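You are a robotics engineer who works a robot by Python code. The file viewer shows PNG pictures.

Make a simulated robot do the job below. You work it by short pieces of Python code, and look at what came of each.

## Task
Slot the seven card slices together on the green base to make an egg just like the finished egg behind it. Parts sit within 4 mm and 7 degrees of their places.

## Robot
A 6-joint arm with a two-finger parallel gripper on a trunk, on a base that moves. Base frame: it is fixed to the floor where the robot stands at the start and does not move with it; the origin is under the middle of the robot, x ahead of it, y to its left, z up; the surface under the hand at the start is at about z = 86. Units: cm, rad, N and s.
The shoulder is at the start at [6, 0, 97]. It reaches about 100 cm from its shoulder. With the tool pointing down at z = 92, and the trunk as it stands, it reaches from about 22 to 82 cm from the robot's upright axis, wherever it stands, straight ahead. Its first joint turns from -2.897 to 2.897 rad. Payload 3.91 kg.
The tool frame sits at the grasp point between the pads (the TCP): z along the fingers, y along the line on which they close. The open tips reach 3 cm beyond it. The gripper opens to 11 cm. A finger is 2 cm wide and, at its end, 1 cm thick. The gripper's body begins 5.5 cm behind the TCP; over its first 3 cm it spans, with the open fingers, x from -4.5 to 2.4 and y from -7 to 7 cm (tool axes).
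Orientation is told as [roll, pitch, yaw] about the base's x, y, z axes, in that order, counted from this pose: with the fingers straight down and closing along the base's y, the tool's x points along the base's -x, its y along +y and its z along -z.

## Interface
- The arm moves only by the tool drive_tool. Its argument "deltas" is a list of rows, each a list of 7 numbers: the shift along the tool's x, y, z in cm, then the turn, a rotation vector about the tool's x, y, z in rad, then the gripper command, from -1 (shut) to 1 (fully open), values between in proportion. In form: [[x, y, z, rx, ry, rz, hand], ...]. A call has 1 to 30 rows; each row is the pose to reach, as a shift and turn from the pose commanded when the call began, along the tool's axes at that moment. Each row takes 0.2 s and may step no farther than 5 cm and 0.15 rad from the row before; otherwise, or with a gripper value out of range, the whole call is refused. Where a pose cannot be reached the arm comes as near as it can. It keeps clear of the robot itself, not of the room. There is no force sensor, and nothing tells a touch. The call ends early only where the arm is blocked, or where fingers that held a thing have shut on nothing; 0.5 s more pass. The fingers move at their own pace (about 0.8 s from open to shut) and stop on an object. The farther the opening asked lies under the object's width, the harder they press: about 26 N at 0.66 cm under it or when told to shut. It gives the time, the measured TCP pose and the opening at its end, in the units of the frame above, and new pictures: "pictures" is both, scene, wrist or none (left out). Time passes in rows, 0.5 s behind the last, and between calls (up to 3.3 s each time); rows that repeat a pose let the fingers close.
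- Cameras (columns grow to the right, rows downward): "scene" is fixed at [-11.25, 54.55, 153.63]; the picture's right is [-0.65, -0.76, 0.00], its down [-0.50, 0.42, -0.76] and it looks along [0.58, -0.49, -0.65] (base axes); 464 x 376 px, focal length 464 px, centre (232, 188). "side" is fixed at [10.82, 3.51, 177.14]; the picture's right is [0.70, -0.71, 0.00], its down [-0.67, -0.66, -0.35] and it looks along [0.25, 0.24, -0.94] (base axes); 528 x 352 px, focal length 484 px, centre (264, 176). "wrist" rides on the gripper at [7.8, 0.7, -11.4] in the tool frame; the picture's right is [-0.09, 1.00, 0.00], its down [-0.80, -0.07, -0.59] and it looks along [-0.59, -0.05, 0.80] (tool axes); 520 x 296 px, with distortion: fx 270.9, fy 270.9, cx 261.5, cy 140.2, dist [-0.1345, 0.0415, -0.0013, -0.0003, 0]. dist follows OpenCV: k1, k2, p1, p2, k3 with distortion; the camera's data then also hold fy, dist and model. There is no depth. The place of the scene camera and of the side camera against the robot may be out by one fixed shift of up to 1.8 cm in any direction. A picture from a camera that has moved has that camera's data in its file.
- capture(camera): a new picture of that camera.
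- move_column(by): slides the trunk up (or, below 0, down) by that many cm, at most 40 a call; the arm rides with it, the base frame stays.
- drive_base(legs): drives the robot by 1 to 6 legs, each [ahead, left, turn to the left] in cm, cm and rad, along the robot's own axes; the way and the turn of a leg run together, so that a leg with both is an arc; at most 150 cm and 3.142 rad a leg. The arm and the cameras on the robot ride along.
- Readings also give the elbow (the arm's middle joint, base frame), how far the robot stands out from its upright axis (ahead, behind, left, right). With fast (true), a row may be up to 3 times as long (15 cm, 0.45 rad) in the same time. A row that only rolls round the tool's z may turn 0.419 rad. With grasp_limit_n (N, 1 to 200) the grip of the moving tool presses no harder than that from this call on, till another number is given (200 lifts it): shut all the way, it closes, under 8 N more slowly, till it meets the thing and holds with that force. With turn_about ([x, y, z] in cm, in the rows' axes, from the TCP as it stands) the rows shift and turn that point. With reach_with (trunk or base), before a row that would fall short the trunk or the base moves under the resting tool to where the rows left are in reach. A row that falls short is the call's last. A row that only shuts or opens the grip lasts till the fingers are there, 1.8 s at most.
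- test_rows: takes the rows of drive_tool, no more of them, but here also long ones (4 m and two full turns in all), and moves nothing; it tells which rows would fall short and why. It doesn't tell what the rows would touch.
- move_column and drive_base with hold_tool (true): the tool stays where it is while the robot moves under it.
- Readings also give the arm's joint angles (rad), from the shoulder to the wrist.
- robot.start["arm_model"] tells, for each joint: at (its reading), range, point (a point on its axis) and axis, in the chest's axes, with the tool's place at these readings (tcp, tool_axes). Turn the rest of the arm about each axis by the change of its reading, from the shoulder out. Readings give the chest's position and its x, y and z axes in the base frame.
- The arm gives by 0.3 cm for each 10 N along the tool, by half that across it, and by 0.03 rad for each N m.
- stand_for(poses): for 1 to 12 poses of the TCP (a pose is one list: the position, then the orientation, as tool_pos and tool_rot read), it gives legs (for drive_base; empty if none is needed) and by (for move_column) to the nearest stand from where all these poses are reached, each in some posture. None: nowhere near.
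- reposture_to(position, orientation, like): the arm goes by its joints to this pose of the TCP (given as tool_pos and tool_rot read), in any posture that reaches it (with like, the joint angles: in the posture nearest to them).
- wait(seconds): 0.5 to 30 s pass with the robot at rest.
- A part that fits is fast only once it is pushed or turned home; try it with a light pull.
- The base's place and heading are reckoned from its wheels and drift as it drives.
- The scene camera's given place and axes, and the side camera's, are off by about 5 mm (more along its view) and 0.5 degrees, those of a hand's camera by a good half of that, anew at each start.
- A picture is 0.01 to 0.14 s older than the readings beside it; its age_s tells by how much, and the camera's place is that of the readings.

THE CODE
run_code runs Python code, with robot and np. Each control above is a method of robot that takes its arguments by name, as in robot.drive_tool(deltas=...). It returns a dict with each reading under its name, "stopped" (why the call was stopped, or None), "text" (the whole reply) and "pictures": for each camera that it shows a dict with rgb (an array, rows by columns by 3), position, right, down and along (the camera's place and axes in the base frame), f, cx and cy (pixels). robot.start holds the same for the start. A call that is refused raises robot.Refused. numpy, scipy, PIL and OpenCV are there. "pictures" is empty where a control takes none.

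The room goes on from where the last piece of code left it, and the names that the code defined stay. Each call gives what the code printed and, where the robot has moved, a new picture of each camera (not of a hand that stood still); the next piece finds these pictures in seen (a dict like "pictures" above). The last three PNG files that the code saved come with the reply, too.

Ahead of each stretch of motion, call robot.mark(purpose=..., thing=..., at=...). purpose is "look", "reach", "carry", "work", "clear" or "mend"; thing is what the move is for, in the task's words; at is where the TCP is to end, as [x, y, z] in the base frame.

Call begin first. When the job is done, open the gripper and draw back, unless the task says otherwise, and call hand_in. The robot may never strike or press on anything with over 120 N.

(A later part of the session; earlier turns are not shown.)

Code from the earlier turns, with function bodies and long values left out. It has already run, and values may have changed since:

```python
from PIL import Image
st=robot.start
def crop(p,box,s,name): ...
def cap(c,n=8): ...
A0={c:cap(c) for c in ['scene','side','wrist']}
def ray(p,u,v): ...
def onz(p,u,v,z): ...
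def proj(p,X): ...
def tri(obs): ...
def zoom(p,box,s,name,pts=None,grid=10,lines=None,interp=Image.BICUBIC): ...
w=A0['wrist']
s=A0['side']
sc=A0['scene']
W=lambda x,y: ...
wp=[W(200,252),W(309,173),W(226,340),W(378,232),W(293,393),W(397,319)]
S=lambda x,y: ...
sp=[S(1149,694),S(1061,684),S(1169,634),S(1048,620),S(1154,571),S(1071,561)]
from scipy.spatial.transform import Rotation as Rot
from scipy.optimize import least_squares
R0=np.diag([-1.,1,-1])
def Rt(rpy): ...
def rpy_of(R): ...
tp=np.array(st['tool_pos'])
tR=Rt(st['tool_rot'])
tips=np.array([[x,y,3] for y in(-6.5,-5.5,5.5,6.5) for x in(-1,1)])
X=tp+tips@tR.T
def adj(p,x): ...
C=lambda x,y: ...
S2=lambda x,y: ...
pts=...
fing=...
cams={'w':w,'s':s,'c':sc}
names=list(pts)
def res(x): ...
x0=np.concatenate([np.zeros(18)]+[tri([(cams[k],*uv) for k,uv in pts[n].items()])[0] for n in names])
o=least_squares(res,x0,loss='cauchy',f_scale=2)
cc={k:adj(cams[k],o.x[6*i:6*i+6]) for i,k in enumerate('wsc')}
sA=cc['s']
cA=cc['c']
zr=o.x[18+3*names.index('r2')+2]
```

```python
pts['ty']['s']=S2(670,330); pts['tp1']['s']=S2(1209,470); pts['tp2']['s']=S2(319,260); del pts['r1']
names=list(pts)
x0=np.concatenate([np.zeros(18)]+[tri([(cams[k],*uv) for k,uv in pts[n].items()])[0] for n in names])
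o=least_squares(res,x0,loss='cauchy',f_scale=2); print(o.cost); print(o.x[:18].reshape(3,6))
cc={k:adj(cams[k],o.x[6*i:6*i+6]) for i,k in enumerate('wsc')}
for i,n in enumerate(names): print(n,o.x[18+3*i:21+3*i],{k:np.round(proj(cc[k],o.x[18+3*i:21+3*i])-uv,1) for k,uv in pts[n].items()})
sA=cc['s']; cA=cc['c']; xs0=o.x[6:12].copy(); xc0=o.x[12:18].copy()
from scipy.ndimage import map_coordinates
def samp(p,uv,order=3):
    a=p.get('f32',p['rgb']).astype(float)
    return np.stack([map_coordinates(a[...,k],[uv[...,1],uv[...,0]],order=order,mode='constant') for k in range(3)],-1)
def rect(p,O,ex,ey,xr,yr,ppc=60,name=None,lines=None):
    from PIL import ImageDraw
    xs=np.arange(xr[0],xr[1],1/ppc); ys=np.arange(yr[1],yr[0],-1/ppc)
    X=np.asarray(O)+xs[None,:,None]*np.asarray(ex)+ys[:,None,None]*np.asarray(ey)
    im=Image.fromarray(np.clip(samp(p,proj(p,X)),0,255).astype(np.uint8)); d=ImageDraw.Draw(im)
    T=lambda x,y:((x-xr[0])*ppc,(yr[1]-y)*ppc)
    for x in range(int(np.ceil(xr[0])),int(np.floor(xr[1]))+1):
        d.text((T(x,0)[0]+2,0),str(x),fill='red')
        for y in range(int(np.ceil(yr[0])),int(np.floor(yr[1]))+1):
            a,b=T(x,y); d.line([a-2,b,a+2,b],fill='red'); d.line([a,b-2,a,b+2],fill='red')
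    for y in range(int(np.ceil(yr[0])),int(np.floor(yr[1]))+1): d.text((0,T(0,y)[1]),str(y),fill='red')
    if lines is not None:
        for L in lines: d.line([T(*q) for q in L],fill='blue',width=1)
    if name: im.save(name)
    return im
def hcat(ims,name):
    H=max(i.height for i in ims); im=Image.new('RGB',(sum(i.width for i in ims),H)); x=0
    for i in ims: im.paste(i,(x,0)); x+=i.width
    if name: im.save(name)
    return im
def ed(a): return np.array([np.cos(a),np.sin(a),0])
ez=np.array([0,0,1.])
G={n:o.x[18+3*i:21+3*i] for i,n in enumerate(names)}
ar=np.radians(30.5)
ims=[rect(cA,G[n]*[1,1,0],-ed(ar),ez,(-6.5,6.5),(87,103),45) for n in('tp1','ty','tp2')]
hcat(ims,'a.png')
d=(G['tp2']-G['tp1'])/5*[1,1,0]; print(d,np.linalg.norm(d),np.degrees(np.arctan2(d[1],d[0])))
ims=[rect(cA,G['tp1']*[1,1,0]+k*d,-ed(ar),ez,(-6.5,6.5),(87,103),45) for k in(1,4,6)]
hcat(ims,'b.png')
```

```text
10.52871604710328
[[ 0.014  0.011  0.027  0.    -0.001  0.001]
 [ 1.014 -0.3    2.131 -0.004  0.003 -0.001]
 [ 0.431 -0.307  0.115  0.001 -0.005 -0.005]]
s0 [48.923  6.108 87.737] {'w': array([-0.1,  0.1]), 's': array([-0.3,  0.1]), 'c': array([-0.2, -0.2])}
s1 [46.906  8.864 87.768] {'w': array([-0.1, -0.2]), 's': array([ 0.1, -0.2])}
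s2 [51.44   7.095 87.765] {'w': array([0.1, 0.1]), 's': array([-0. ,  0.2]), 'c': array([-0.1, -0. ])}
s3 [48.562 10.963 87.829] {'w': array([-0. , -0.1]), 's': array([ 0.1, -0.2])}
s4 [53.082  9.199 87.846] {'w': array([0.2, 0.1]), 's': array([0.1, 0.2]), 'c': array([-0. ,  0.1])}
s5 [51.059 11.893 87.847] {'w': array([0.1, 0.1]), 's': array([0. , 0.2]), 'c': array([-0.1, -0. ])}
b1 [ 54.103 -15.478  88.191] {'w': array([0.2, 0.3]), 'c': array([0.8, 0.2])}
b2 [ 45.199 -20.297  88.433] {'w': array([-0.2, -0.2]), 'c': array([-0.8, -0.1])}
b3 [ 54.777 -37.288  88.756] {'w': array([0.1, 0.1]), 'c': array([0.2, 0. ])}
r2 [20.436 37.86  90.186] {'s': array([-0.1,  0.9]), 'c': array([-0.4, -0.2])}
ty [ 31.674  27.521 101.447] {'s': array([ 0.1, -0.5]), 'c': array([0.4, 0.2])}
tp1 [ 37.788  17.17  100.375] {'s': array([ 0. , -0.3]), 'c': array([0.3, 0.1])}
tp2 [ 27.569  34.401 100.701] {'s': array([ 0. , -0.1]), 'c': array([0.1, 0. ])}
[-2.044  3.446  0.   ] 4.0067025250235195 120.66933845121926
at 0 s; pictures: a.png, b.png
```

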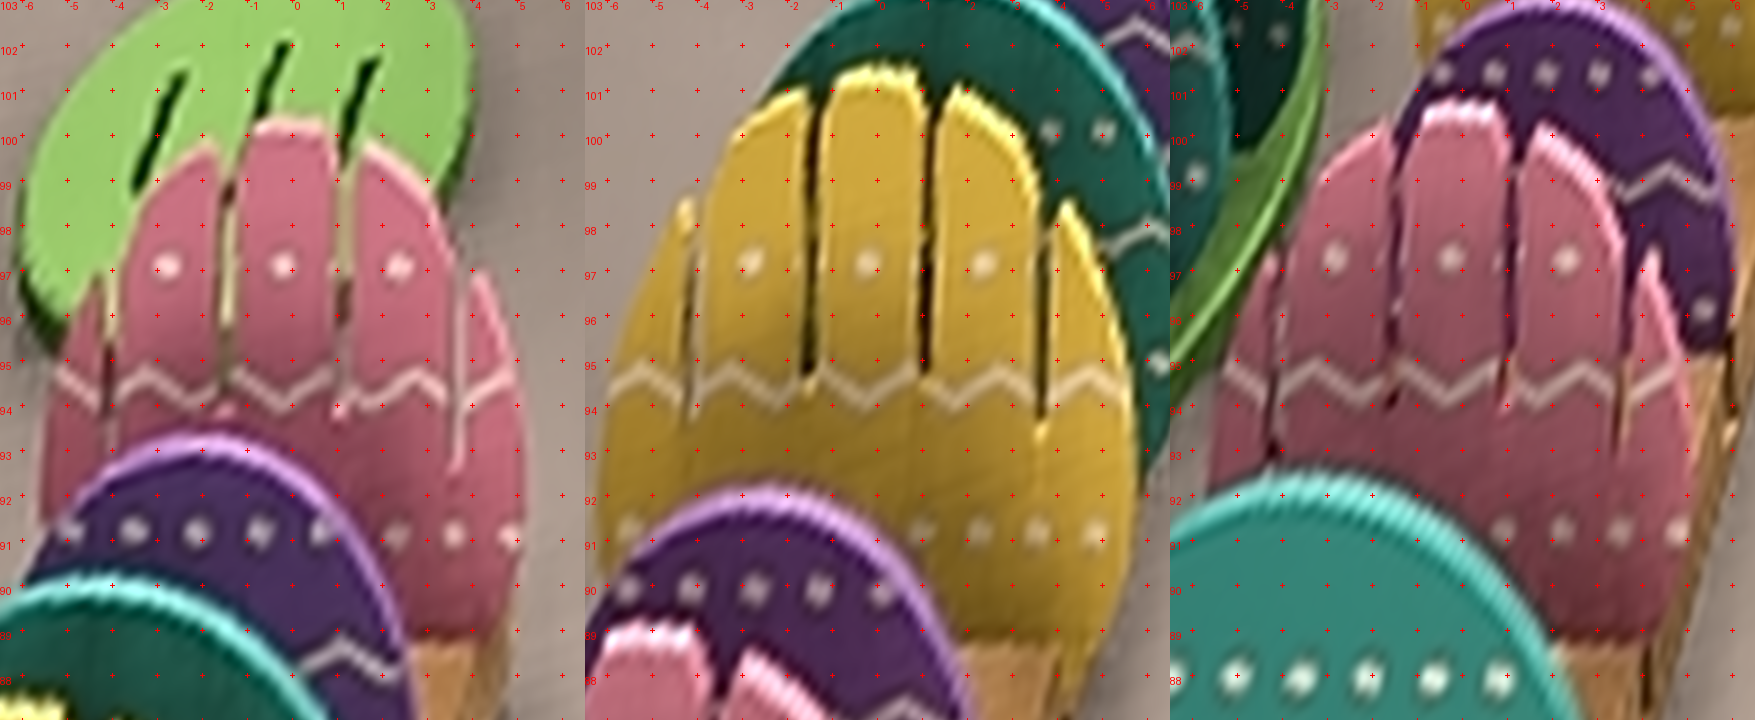

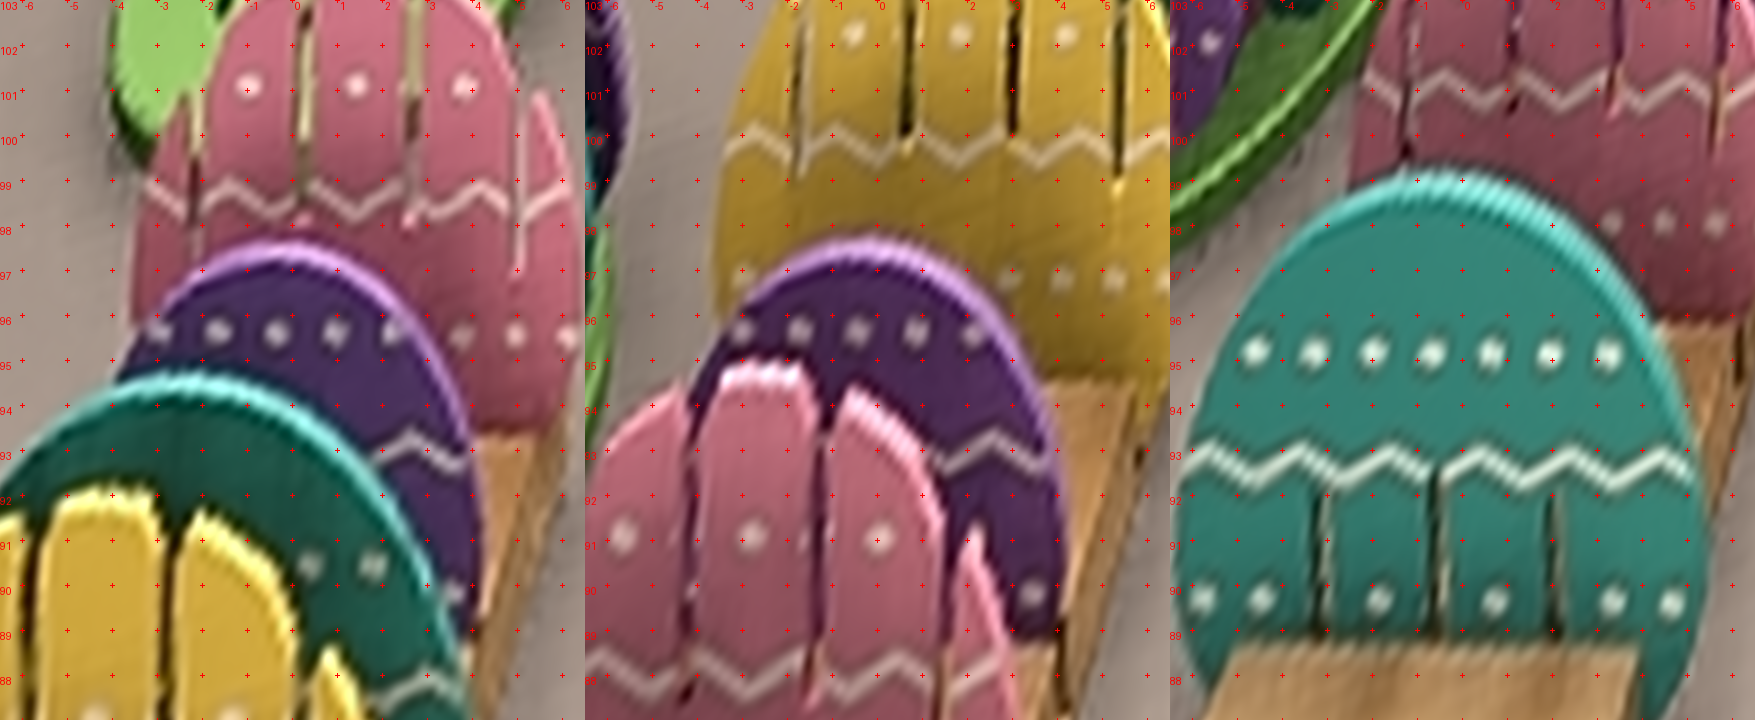

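```python
cmd={'p':np.array([42.95,-8.17,119.85]),'R':Rt([0,0,0]),'g':1.0}
LOG=[]
def gval(w): return float(np.clip(-1+2*w/11,-1,1))
def rows_for(poses):
    rows=[]
    for p,R,g in poses:
        rows.append([*map(float,cmd['R'].T@(p-cmd['p'])),*map(float,Rot.from_matrix(cmd['R'].T@R).as_rotvec()),float(g)])
    return rows
def send(poses,**kw):
    global last
    r=robot.drive_tool(deltas=rows_for(poses),**kw)
    cmd['p'],cmd['R'],cmd['g']=np.array(poses[-1][0],float),poses[-1][1],poses[-1][2]
    last=r
    e=np.array(r['tool_pos'])-cmd['p']; er=Rot.from_matrix(Rt(r['tool_rot'])@cmd['R'].T).as_rotvec()
    print('t',r['t'],'pos',r['tool_pos'],'rot',r['tool_rot'],'gap',r['finger_gap'],'err',e,er,'stopped',r['stopped'],'chest',r['chest position'])
    LOG.append((dict(cmd),{k:v for k,v in r.items() if k!='pictures'}))
    return r
def ease(t): return t*t*(3-2*t)
def slerp(Ra,Rb,t): return Ra@Rot.from_rotvec(t*Rot.from_matrix(Ra.T@Rb).as_rotvec()).as_matrix()
def line(p,R=None,g=None,n=None,v=3.0):
    p=np.array(p,float); R=cmd['R'] if R is None else R; g=cmd['g'] if g is None else g
    L=np.linalg.norm(p-cmd['p']); a=np.linalg.norm(Rot.from_matrix(cmd['R'].T@R).as_rotvec())
    if n is None: n=int(max(2,np.ceil(1.5*L/v),np.ceil(1.5*a/.14)))
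    return [(cmd['p']+(p-cmd['p'])*ease(t),slerp(cmd['R'],R,ease(t)),cmd['g']+(g-cmd['g'])*min(1,t*1.3)) for t in np.arange(1,n+1)/n]
V={}
def snap(name,cams=('wrist','scene','side'),n=10):
    V[name]={c:cap(c,n if c=='wrist' else 3) for c in cams}
    V[name].update(p=np.array(last['tool_pos']),R=Rt(last['tool_rot']),cp=cmd['p'].copy(),cR=cmd['R'].copy(),gap=last['finger_gap'],q=last['joint angles'])
    return V[name]
V['start']=dict(A0,p=tp,R=tR,cp=cmd['p'].copy(),cR=cmd['R'].copy(),gap=10.99)
yawR=np.radians(30.6)
print(robot.stand_for(poses=[[37.9,17.3,100,0,0,yawR],[25.6,37.9,99,0,0,yawR],[50,9,100,0,0,-.93],[50,9,116,0,0,.64],[50,9,98,0,0,.64]]))
pl=line([37.9,17.25,106.5],Rt([0,0,yawR]),gval(3.0),v=4)
print(robot.test_rows(deltas=rows_for(pl))['text'])
robot.mark(purpose='reach',thing='pink card slice',at=[37.9,17.25,101])
send(pl); v=snap('h1')
zoom(v['wrist'],(0,0,520,200),3.4,'a.png',grid=20)
```

```text
{'stopped': None, 'text': 'legs: []\nby: 0.0', 'legs': [], 'by': 0.0, 'pictures': {}}
every row is in reach
t 2.9 pos [38.04, 17.33, 106.37] rot [0.001, 0.003, 0.537] gap 3.01 err [ 0.14  0.08 -0.13] [-0.001  0.003  0.003] stopped None chest [0.0, -0.0, 96.93]
at 3 s; pictures: scene, wrist, side, a.png
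```

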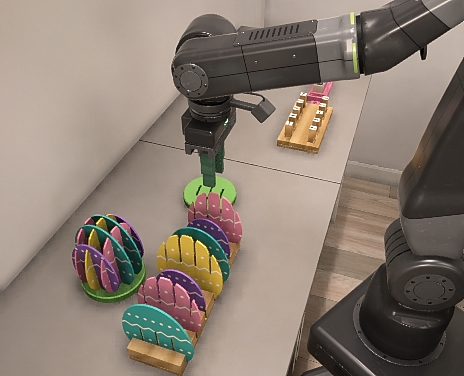

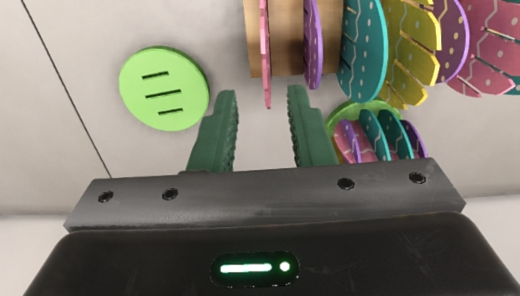

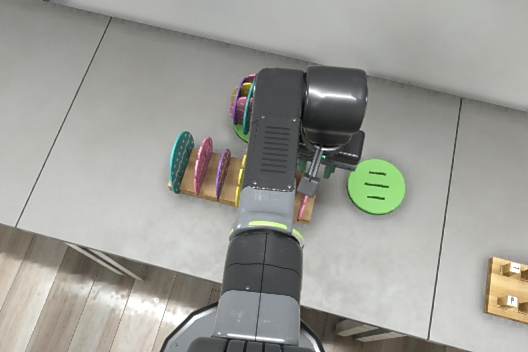

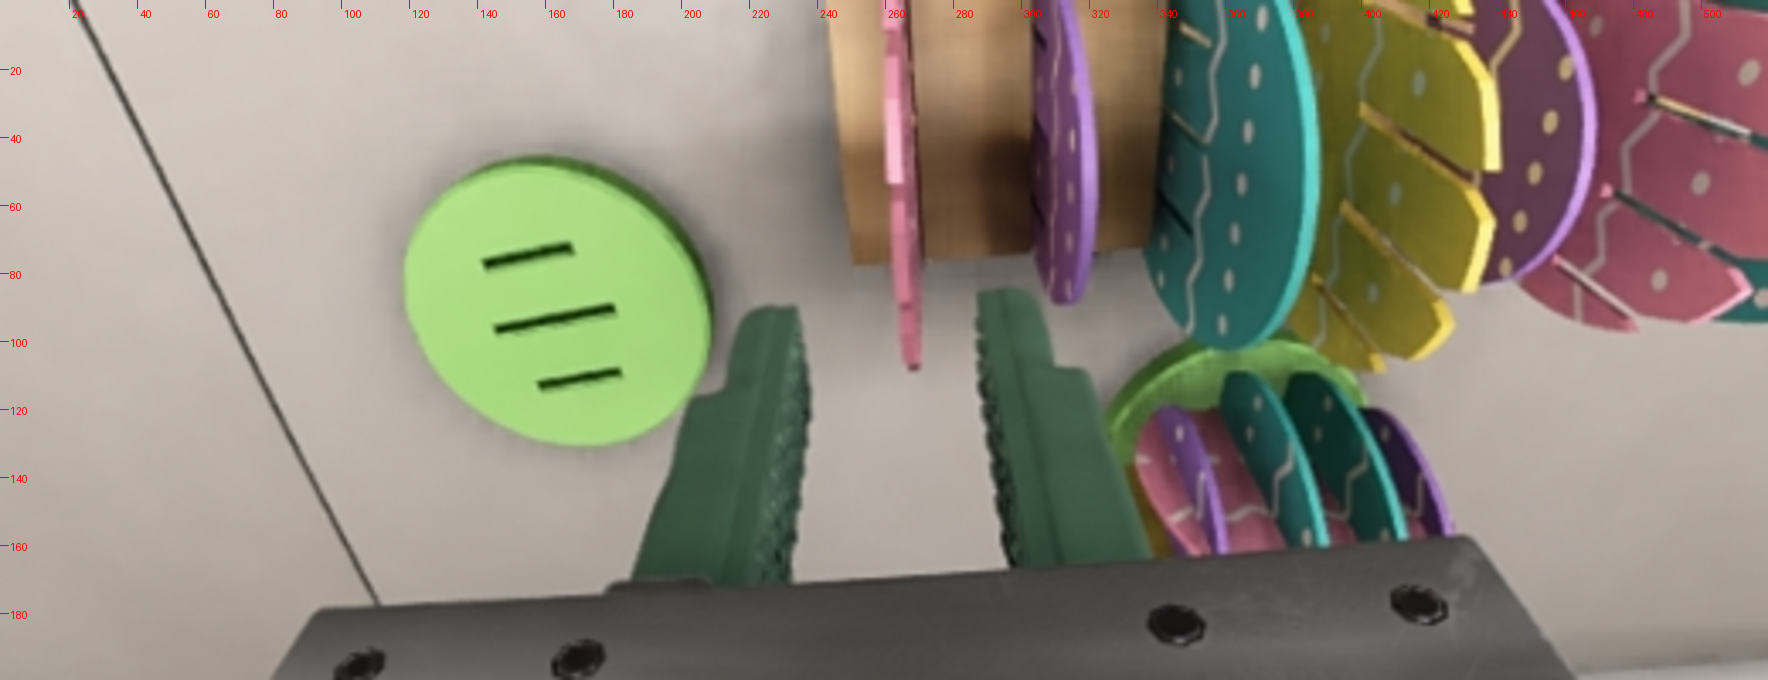

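```python
w1=v['wrist']
print(v['R'].T@(w1['position']-v['p']), v['R'].T@w1['right'],v['R'].T@w1['down'],v['R'].T@w1['along'])
print(v['scene']['position'],v['side']['position'],last['text'])
ims=[rect(w1,G['tp1']*[1,1,0]+(k-.0375)*d,-ed(ar),ez,(-7,2.5),(87,103),62) for k in(2,3,5)]
hcat(ims,'a.png')
zoom(w1,(110,40,215,135),10,'b.png',pts=proj(w1,np.array([G['s%d'%i] for i in range(6)])))
zoom(w1,(205,0,335,175),6.5,'c.png',pts=proj(w1,np.array([G['tp1']]+[v['p']+v['R']@[x,y,z] for x in(-1,1) for y in (-1.5,1.5) for z in(3,2,1,0,-1)])))
```

```text
[  7.871   0.767 -11.446] [-0.087  0.996  0.001] [-0.8   -0.069 -0.596] [-0.594 -0.052  0.803]
[-11.25  54.55 153.63] [ 10.82   3.51 177.14] t: 2.9
tool_pos: [38.04, 17.33, 106.37]
tool_rot: [0.001, 0.003, 0.537]
finger_gap: 3.01
joint angles: [-0.674, 0.161, 0.0, 1.646, 0.0, 1.335, 0.136]
elbow: [7.33, 1.22, 140.27]
joints allow a turn about the tool's z of: [2.793, -3.142]
trunk travel left (down, up): [-38.5, 15.5]
robot x, y, heading: [-0.58, -0.34, -0.002]
stands out: [43.1, 28.0, 28.0, 28.0]
chest position: [0.0, -0.0, 96.93]
chest axes: [[1.0, 0.0, -0.0002], [0.0, 1.0, -0.0005], [0.0002, 0.0005, 1.0]]
at 3 s; pictures: a.png, b.png, c.png
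```

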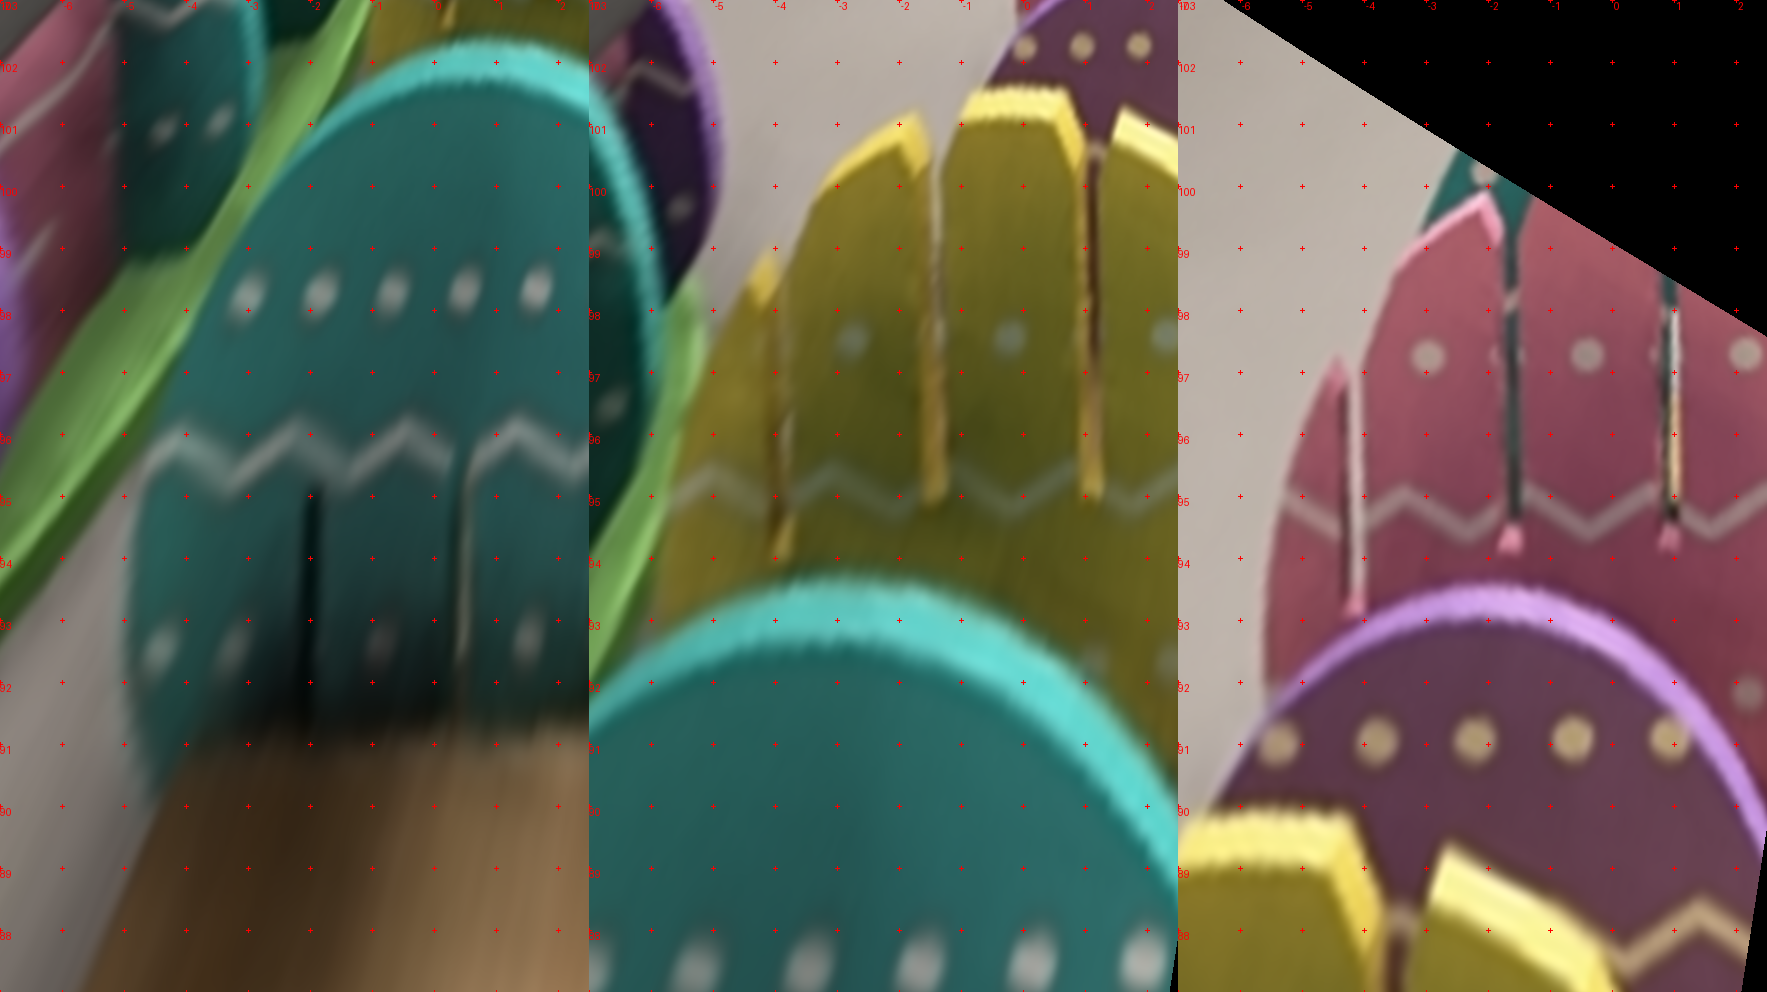

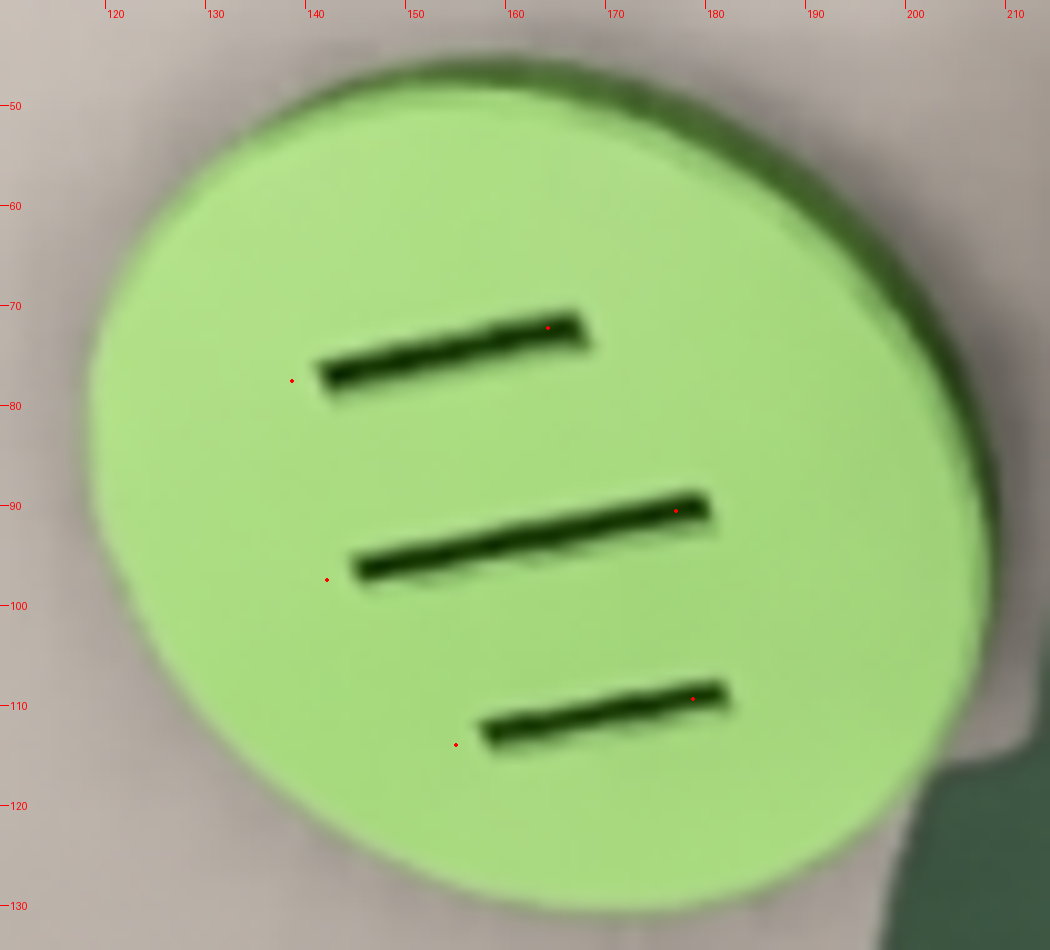

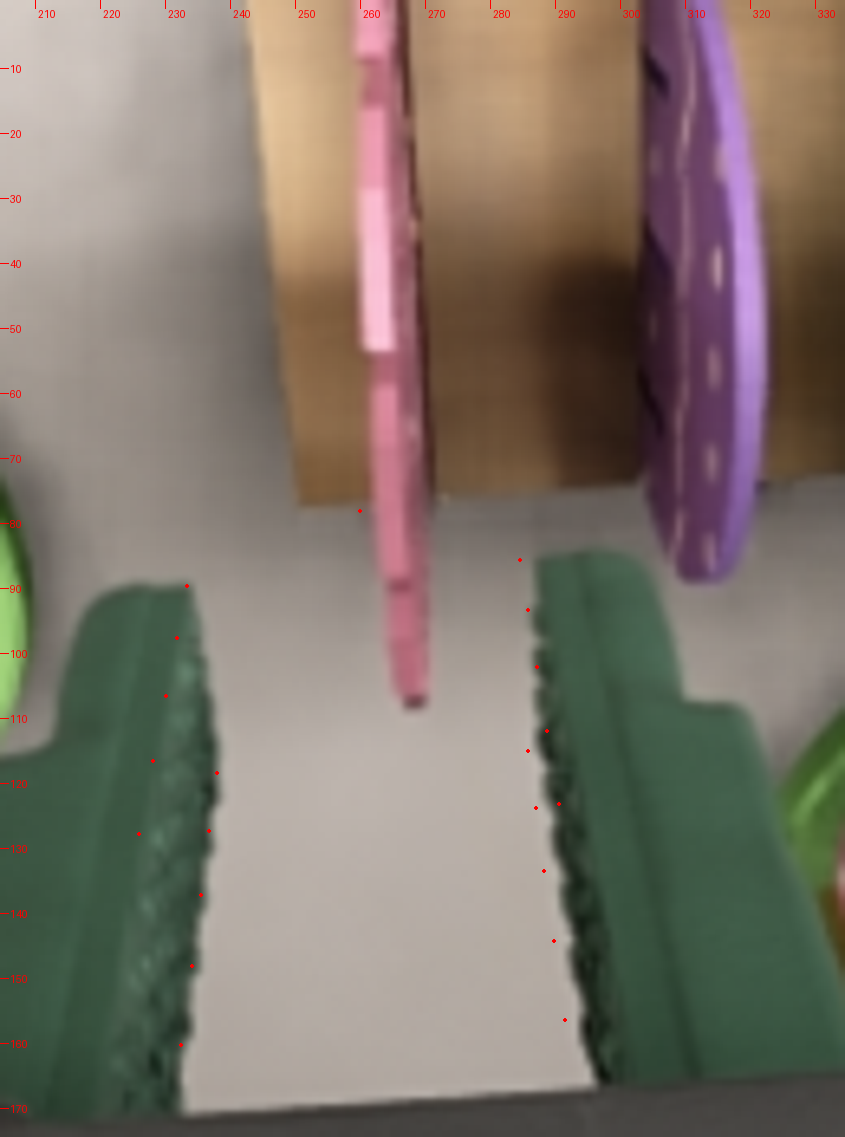

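```python
print(seen['wrist']['position'],w1['position'],robot.capture(camera='wrist')['pictures']['wrist']['position'])
def blob(p,uv,rad=3.0,sign=1,ch=None):
    uv=np.array(uv,float)
    for it in range(4):
        g=np.arange(-rad,rad+.01,.25); U,Vv=np.meshgrid(g,g); m=U**2+Vv**2<=rad**2
        a=samp(p,np.stack([uv[0]+U,uv[1]+Vv],-1),1); a=sign*(a@[.3,.59,.11])
        bg=np.median(a[m&(U**2+Vv**2>(rad*.75)**2)]); pk=a[U**2+Vv**2<1.5].max()
        wgt=np.clip(a-(bg+.35*(pk-bg)),0,None)*m
        from scipy.ndimage import label
        lb,_=label(wgt>0); c=lb[len(g)//2,len(g)//2]
        if c==0: return None
        wgt=wgt*(lb==c)
        uv=uv+[(wgt*U).sum()/wgt.sum(),(wgt*Vv).sum()/wgt.sum()]
    return uv
DOT=[] # view,cam,slice,face,iu,row,uv
def adddots(view,cam,k,face,row,ius,xy,T,rad=3.):
    for iu,q in zip(ius,xy):
        u0=np.array(T(*q)); uv=blob(V[view][cam],u0,rad)
        if uv is None or np.linalg.norm(uv-u0)>.7: print('skip',view,cam,k,iu,row,None if uv is None else uv-u0); continue
        DOT.append((view,cam,k,face,iu,row,uv))
H=lambda x,y:(x/3.4-.5,y/3.4-.5); H2=lambda x,y:(205+x/6.5-.5,y/6.5-.5)
adddots('h1','wrist',2,-1,1,range(-3,4),[(1261,18),(1255,76),(1248,131),(1241,184),(1235,234),(1228,281),(1222,324)],H,5)
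adddots('h1','wrist',2,-1,0,[-1,3,4],[(1178,76),(1164,243),(1161,276)],H,3.5)
adddots('h1','wrist',3,-1,1,[-2,0,2],[(1418,83),(1395,192),(1372,293)],H,5)
adddots('h1','wrist',4,-1,1,[-1,0,1],[(1550,122),(1534,173),(1520,222)],H,5)
adddots('h1','wrist',5,-1,1,[-2,0,2],[(1749,72),(1701,183),(1659,280)],H,5.5)
adddots('h1','wrist',1,-1,1,[0,1],[(714,369),(711,464)],H2,4)
adddots('start','scene',0,1,1,[2,0,-2],[(543,198),(623,215),(704,236)],C)
adddots('start','scene',0,1,0,[-2,-3],[(705,375),(743,384)],C)
adddots('start','scene',1,1,1,[1,0,-1],[(530,330),(572,340),(613,351)],C)
adddots('start','scene',2,1,1,[-2,-3],[(602,466),(645,477)],C); adddots('start','scene',2,1,0,[-4],[(692,618)],C)
adddots('start','scene',3,1,1,[2,0,-2],[(376,479),(464,502),(553,527)],C)
adddots('start','scene',3,1,0,[4,-2,-3,-4],[(307,595),(560,667),(603,679),(646,692)],C)
adddots('start','scene',4,1,1,[1,0,-1],[(356,637),(401,650),(447,663)],C); adddots('start','scene',4,1,0,[-3],[(549,823)],C)
adddots('start','scene',5,1,1,[2,0,-2],[(242,705),(336,733),(431,761)],C)
adddots('start','scene',5,1,0,[-1,-2,-3],[(399,887),(445,901),(491,915)],C)
adddots('start','scene',6,1,1,range(3,-4,-1),[(113,864),(161,878),(209,893),(258,909),(307,925),(357,941),(407,957)],C)
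adddots('start','scene',6,1,0,[4,3,1,-1,-3,-4],[(105,974),(150,989),(241,1019),(333,1049),(428,1081),(476,1097)],C)
adddots('start','side',6,-1,1,range(3,-3,-1),[(204,121),(188,170),(171,219),(155,268),(138,319),(120,371)],S2,2.2)
adddots('start','side',6,-1,0,[-3,-4],[(149,511),(133,557)],S2,2.2)
# base slots: rectified fit of dark bars -> end points in the picture
from scipy.special import erf
def fitbar(p,a,b,z):
    A=onz(p,*a,z);B=onz(p,*b,z); c=(A+B)/2; L=np.linalg.norm(B-A); an=np.arctan2(*(B-A)[1::-1])
    U,Vv=np.meshgrid(np.arange(-L/2-.6,L/2+.6,.05),np.arange(-.7,.7,.04))
    X=c+U[...,None]*ed(an)+Vv[...,None]*ed(an+np.pi/2); I=samp(p,proj(p,X),1)@[.3,.59,.11]
    def f(x):
        u=U-x[0]; v_=Vv-x[1]-x[2]*U
        m=.25*(erf((u+x[3])/x[5])-erf((u-x[3])/x[5]))*(erf((v_+x[4])/x[8])-erf((v_-x[4])/x[8]))
        return (x[6]-x[7]*m-I).ravel()
    o=least_squares(f,[0,0,0,L/2,.2,.1,I.max(),I.max()-I.min(),.1]).x
    e=[c+(o[0]+sg*o[3])*ed(an)+(o[1]+o[2]*(o[0]+sg*o[3]))*ed(an+np.pi/2) for sg in(-1,1)]
    return [proj(p,q) for q in e],2*o[3],2*o[4]
SL=[] # view,cam,slot(-1,0,1),end(-1,1),uv
B1=lambda x,y:(110+x/10-.5,40+y/10-.5)
w1p=[B1(322,380),B1(585,328),B1(355,572),B1(710,505),B1(482,737),B1(728,692)]
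for view,cam,P in(('start','wrist',wp),('start','side',sp),('h1','wrist',w1p)):
    for i in range(3):
        e,L,Wd=fitbar(V[view][cam],P[2*i],P[2*i+1],87.8); print(view,cam,i,round(L,3),round(Wd,3))
        SL+= [(view,cam,i-1,-1,e[0]),(view,cam,i-1,1,e[1])]
e,L,Wd=fitbar(sc,C(545,91),C(520,151),87.8); SL+=[('start','scene',1,-1,e[0]),('start','scene',1,1,e[1])]; print(L,Wd)
print(len(DOT))
```

```text
[ 30.92  13.97 117.84] [ 30.92  13.97 117.84] [ 30.92  13.97 117.84]
skip h1 wrist 2 4 0 [0.016 1.242]
skip h1 wrist 3 0 1 [0.17  0.718]
start wrist 0 3.429 0.319
start wrist 1 4.814 0.284
start wrist 2 3.379 0.353
start side 0 3.368 0.431
start side 1 4.726 0.404
start side 2 3.313 0.418
h1 wrist 0 3.443 0.335
h1 wrist 1 4.797 0.285
h1 wrist 2 3.416 0.303
3.3691272014353593 0.39314866650445995
68
at 3 s; pictures: none, as the robot has not moved
```

```python
# generic named-parameter least squares
class Par:
    def __init__(s): s.v={}; s.m={}; s.s={}
    def add(s,n,v,sd,mean=None):
        v=np.atleast_1d(np.array(v,float)); s.v[n]=v.copy(); s.m[n]=v.copy() if mean is None else np.array(mean,float); s.s[n]=np.broadcast_to(np.array(sd,float),v.shape).copy()
    def solve(s,fun,free=None,loss='soft_l1',**kw):
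        free=list(s.v) if free is None else list(free); idx={};n=0
        for k in free: idx[k]=slice(n,n+len(s.v[k])); n+=len(s.v[k])
        def f(x):
            P=dict(s.v); P.update({k:x[idx[k]] for k in free})
            r=fun(P); r=np.sign(r)*np.sqrt(8*(np.sqrt(1+r*r/4)-1)) if loss=='soft_l1' else (np.sign(r)*np.sqrt(4*np.log1p(r*r/4)) if loss=='cauchy' else r)
            return np.concatenate([r]+[(P[k]-s.m[k])/s.s[k] for k in free])
        o=least_squares(f,np.concatenate([s.v[k] for k in free]),x_scale='jac',**kw)
        sd=np.sqrt(np.diag(np.linalg.pinv(o.jac.T@o.jac)))
        s.sd=getattr(s,'sd',{})
        for k in free: s.v[k]=o.x[idx[k]].copy(); s.sd[k]=sd[idx[k]]
        return o
def orth(M):
    U,_,Vt=np.linalg.svd(M); return U@Vt
def camR(p): return orth(np.stack([p['right'],p['down'],p['along']],1))
Rtc0=orth(tR.T@camR(w)+v['R'].T@camR(w1)); ptc0=np.array([7.8,.7,-11.4])
rv=lambda x:Rot.from_rotvec(x).as_matrix()
def tool0(view):
    Vw=V[view]
    if 'T0' not in Vw:
        R=camR(Vw['wrist'])@Rtc0.T; pc=Vw['wrist']['position']-R@ptc0
        Vw['T0']=((pc+Vw['p'])/2,R); Vw['pc']=pc
    return Vw['T0']
def toolP(P,view):
    p,R=tool0(view); x=P.get('T'+view,np.zeros(6)); return p+x[:3],rv(x[3:])@R
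def mkcam(p,pos,R):
    q=dict(p); q['position']=pos; q['right'],q['down'],q['along']=R.T; return q
def camP(P,view,cam):
    if cam=='wrist':
        p,R=toolP(P,view); h=P['he']
        return mkcam(V[view][cam],p+R@(ptc0+h[:3]),R@rv(h[3:])@Rtc0)
    b=V['start'][cam]; x=P[cam]
    return mkcam(V[view][cam],b['position']+x[:3],rv(x[3:])@camR(b))
def sframe(x): # origin, axes (u, normal, up)
    return x[:3],Rot.from_euler('ZXY',x[3:6]).as_matrix()
PP=Par()
PP.add('he',np.zeros(6),[.2]*3+[.004]*3); PP.add('scene',xc0,[1]*3+[.007]*3,np.zeros(6)); PP.add('side',xs0,[1]*3+[.007]*3,np.zeros(6))
for vw in('start','h1'): PP.add('T'+vw,np.zeros(6),[.05]*3+[.0015]*3)
PP.add('base',[50,9,87.8,np.radians(126.7)],[2,2,2,.1]); PP.add('slot',[2.6,1.7,2.4],[.2,.2,.2])
PP.add('dot',[1.3,5.7],[.1,.5]); PP.add('pp',[0,0],[.5,.5])
for k in range(7):
    o_=G['tp1']*[1,1,0]+k*d+[0,0,97.2 if k in(0,3,5) else 95.5]
    PP.add('S%d'%k,[*o_,ar,0,0],[2,2,2,.05,.04,.004])
PP.add('rack',[37.9,17.2,ar,4.0],[2,2,.1,.1])
TH=.3
def slotpt(P,i,e):
    b=P['base']; return b[:3]+e*P['slot'][1 if i else 2]*ed(b[3])+i*P['slot'][0]*ed(b[3]-np.pi/2)
def dotpt(P,k,face,iu,row):
    O,R=sframe(P['S%s'%k]); return O+R@[iu*P['dot'][0],face*TH/2,(row-1)*P['dot'][1]]
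FING=[('start','scene',t,uv,.6) for t,uv in fing]
F1=lambda x,y:(100+x/4-.5,65+y/4-.5)
FING+=[('start','wrist',[1,-5.5,3],F1(279,123),1.),('start','wrist',[-1,-5.5,3],F1(310,229),1.),('start','wrist',[1,5.5,3],F1(1019,64),1.),('start','wrist',[-1,5.5,3],F1(1007,178),1.)]
def fun(P,verb=False):
    cc={}; r=[]
    def gc(view,cam):
        if (view,cam) not in cc: cc[view,cam]=camP(P,view,cam)
        return cc[view,cam]
    for view,cam,k,face,iu,row,uv in DOT:
        e=proj(gc(view,cam),dotpt(P,k,face,iu,row))+P['pp']-uv; r.append(e/.15)
        if verb and np.abs(e).max()>.3: print(view,cam,k,iu,row,e)
    for view,cam,i,e_,uv in SL:
        e=proj(gc(view,cam),slotpt(P,i,e_))+P['pp']-uv; r.append(e/.2)
        if verb and np.abs(e).max()>.3: print(view,cam,'slot',i,e_,e)
    for view,cam,t,uv,sd in FING:
        p,R=toolP(P,view); e=proj(gc(view,cam),p+R@t)+P['pp']-uv; r.append(e/sd)
        if verb: print(view,cam,t,e)
    rk=P['rack']
    for k in range(7):
        O,R=sframe(P['S%d'%k]); b=O+R[:,2]*(88-O[2])
        r.append([(P['S%d'%k][3]-rk[2])/.004,((b-[rk[0],rk[1],0])@ed(rk[2]+np.pi/2)-k*rk[3])/.03,(b-[rk[0],rk[1],0])@ed(rk[2])/.15])
    for a,b in((0,5),(0,3),(1,4),(2,6)): r.append([(P['S%d'%a][2]-P['S%d'%b][2])/.02])
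    return np.concatenate(r)
o=PP.solve(fun); print(o.cost); fun(PP.v,True)
for k in PP.v: print(k,PP.v[k],PP.sd[k])
```

```text
30.304631392197848
start scene [-1, 6.4, 3] [ 0.033 -0.594]
start scene [1, 6.4, 3] [ 0.184 -0.148]
start scene [1, 5.5, 3] [ 0.431 -0.119]
start scene [-1, -5.5, 3] [-0.087 -0.381]
start scene [1, -5.5, 3] [-0.283  0.087]
start wrist [1, -5.5, 3] [ 0.436 -0.784]
start wrist [-1, -5.5, 3] [1.161 0.403]
start wrist [1, 5.5, 3] [-0.425 -0.42 ]
start wrist [-1, 5.5, 3] [-0.773  0.567]
he [ 0.07  -0.042 -0.157 -0.001  0.    -0.001] [0.054 0.055 0.071 0.002 0.002 0.002]
scene [ 0.211  0.436  0.49   0.001 -0.003 -0.007] [0.269 0.289 0.22  0.002 0.002 0.002]
side [ 0.048 -0.412  0.901  0.    -0.01  -0.001] [0.363 0.448 0.297 0.005 0.004 0.003]
Tstart [ 0.011  0.035 -0.027  0.001 -0.    -0.   ] [0.046 0.047 0.046 0.001 0.001 0.001]
Th1 [-0.012 -0.038  0.027 -0.001  0.     0.001] [0.046 0.047 0.046 0.001 0.001 0.001]
base [49.996  9.235 87.549  2.203] [0.12  0.074 0.169 0.004]
slot [2.593 1.724 2.428] [0.015 0.012 0.017]
dot [1.303 5.755] [0.007 0.03 ]
pp [-0.132 -0.113] [0.452 0.443]
S0 [37.86  17.557 97.097  0.525  0.036  0.001] [0.082 0.073 0.144 0.005 0.006 0.003]
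S1 [35.696 21.277 95.928  0.526  0.003 -0.   ] [0.073 0.08  0.148 0.005 0.006 0.004]
S2 [33.566 24.978 95.922  0.524 -0.029 -0.002] [0.072 0.096 0.15  0.003 0.003 0.002]
S3 [31.83  27.936 97.099  0.527  0.035  0.001] [0.073 0.108 0.144 0.003 0.004 0.002]
S4 [29.675 31.661 95.934  0.525  0.004  0.   ] [0.079 0.126 0.149 0.004 0.004 0.003]
S5 [27.817 34.857 97.097  0.526  0.036  0.002] [0.084 0.142 0.144 0.004 0.004 0.003]
S6 [25.529 38.812 95.919  0.525 -0.026  0.001] [0.093 0.16  0.152 0.003 0.003 0.002]
rack [37.69  17.833  0.525  4.004] [0.096 0.09  0.003 0.022]
at 3 s; pictures: none, as the robot has not moved
```

```python
def tocmd(view,p,R):
    """command that brings the estimated tool pose of this view to (p,R)"""
    pe,Re=toolP(PP.v,view); Vw=V[view]
    return Vw['cp']+(np.array(p)-pe), R@Re.T@Vw['cR']
print(toolP(PP.v,'h1')[0],rpy_of(toolP(PP.v,'h1')[1]))
pg,_=tocmd('h1',[37.69,17.83,100.8],Rt([0,0,.525])); Rg=Rt([0,0,.523])
robot.mark(purpose='reach',thing='pink card slice',at=[37.69,17.83,100.8])
pl=line(pg,Rg,gval(2.0),n=5)+[(pg,Rg,-1)]
send(pl); v=snap('g1')
zoom(v['wrist'],(0,0,520,200),3.4,'a.png',grid=20)
zoom(v['wrist'],(205,0,335,175),6.5,'b.png')
zoom(v['scene'],(170,140,260,260),9,'c.png')
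```

```text
[ 37.982  17.305 106.422] [0.001 0.003 0.537]
t 4.8 pos [37.66, 17.83, 100.77] rot [0.0, -0.003, 0.518] gap 0.2 err [ 0.052  0.055 -0.108] [ 0.001 -0.003 -0.005] stopped None chest [0.01, -0.0, 96.93]
at 5 s; pictures: scene, wrist, side, a.png, b.png, c.png
```

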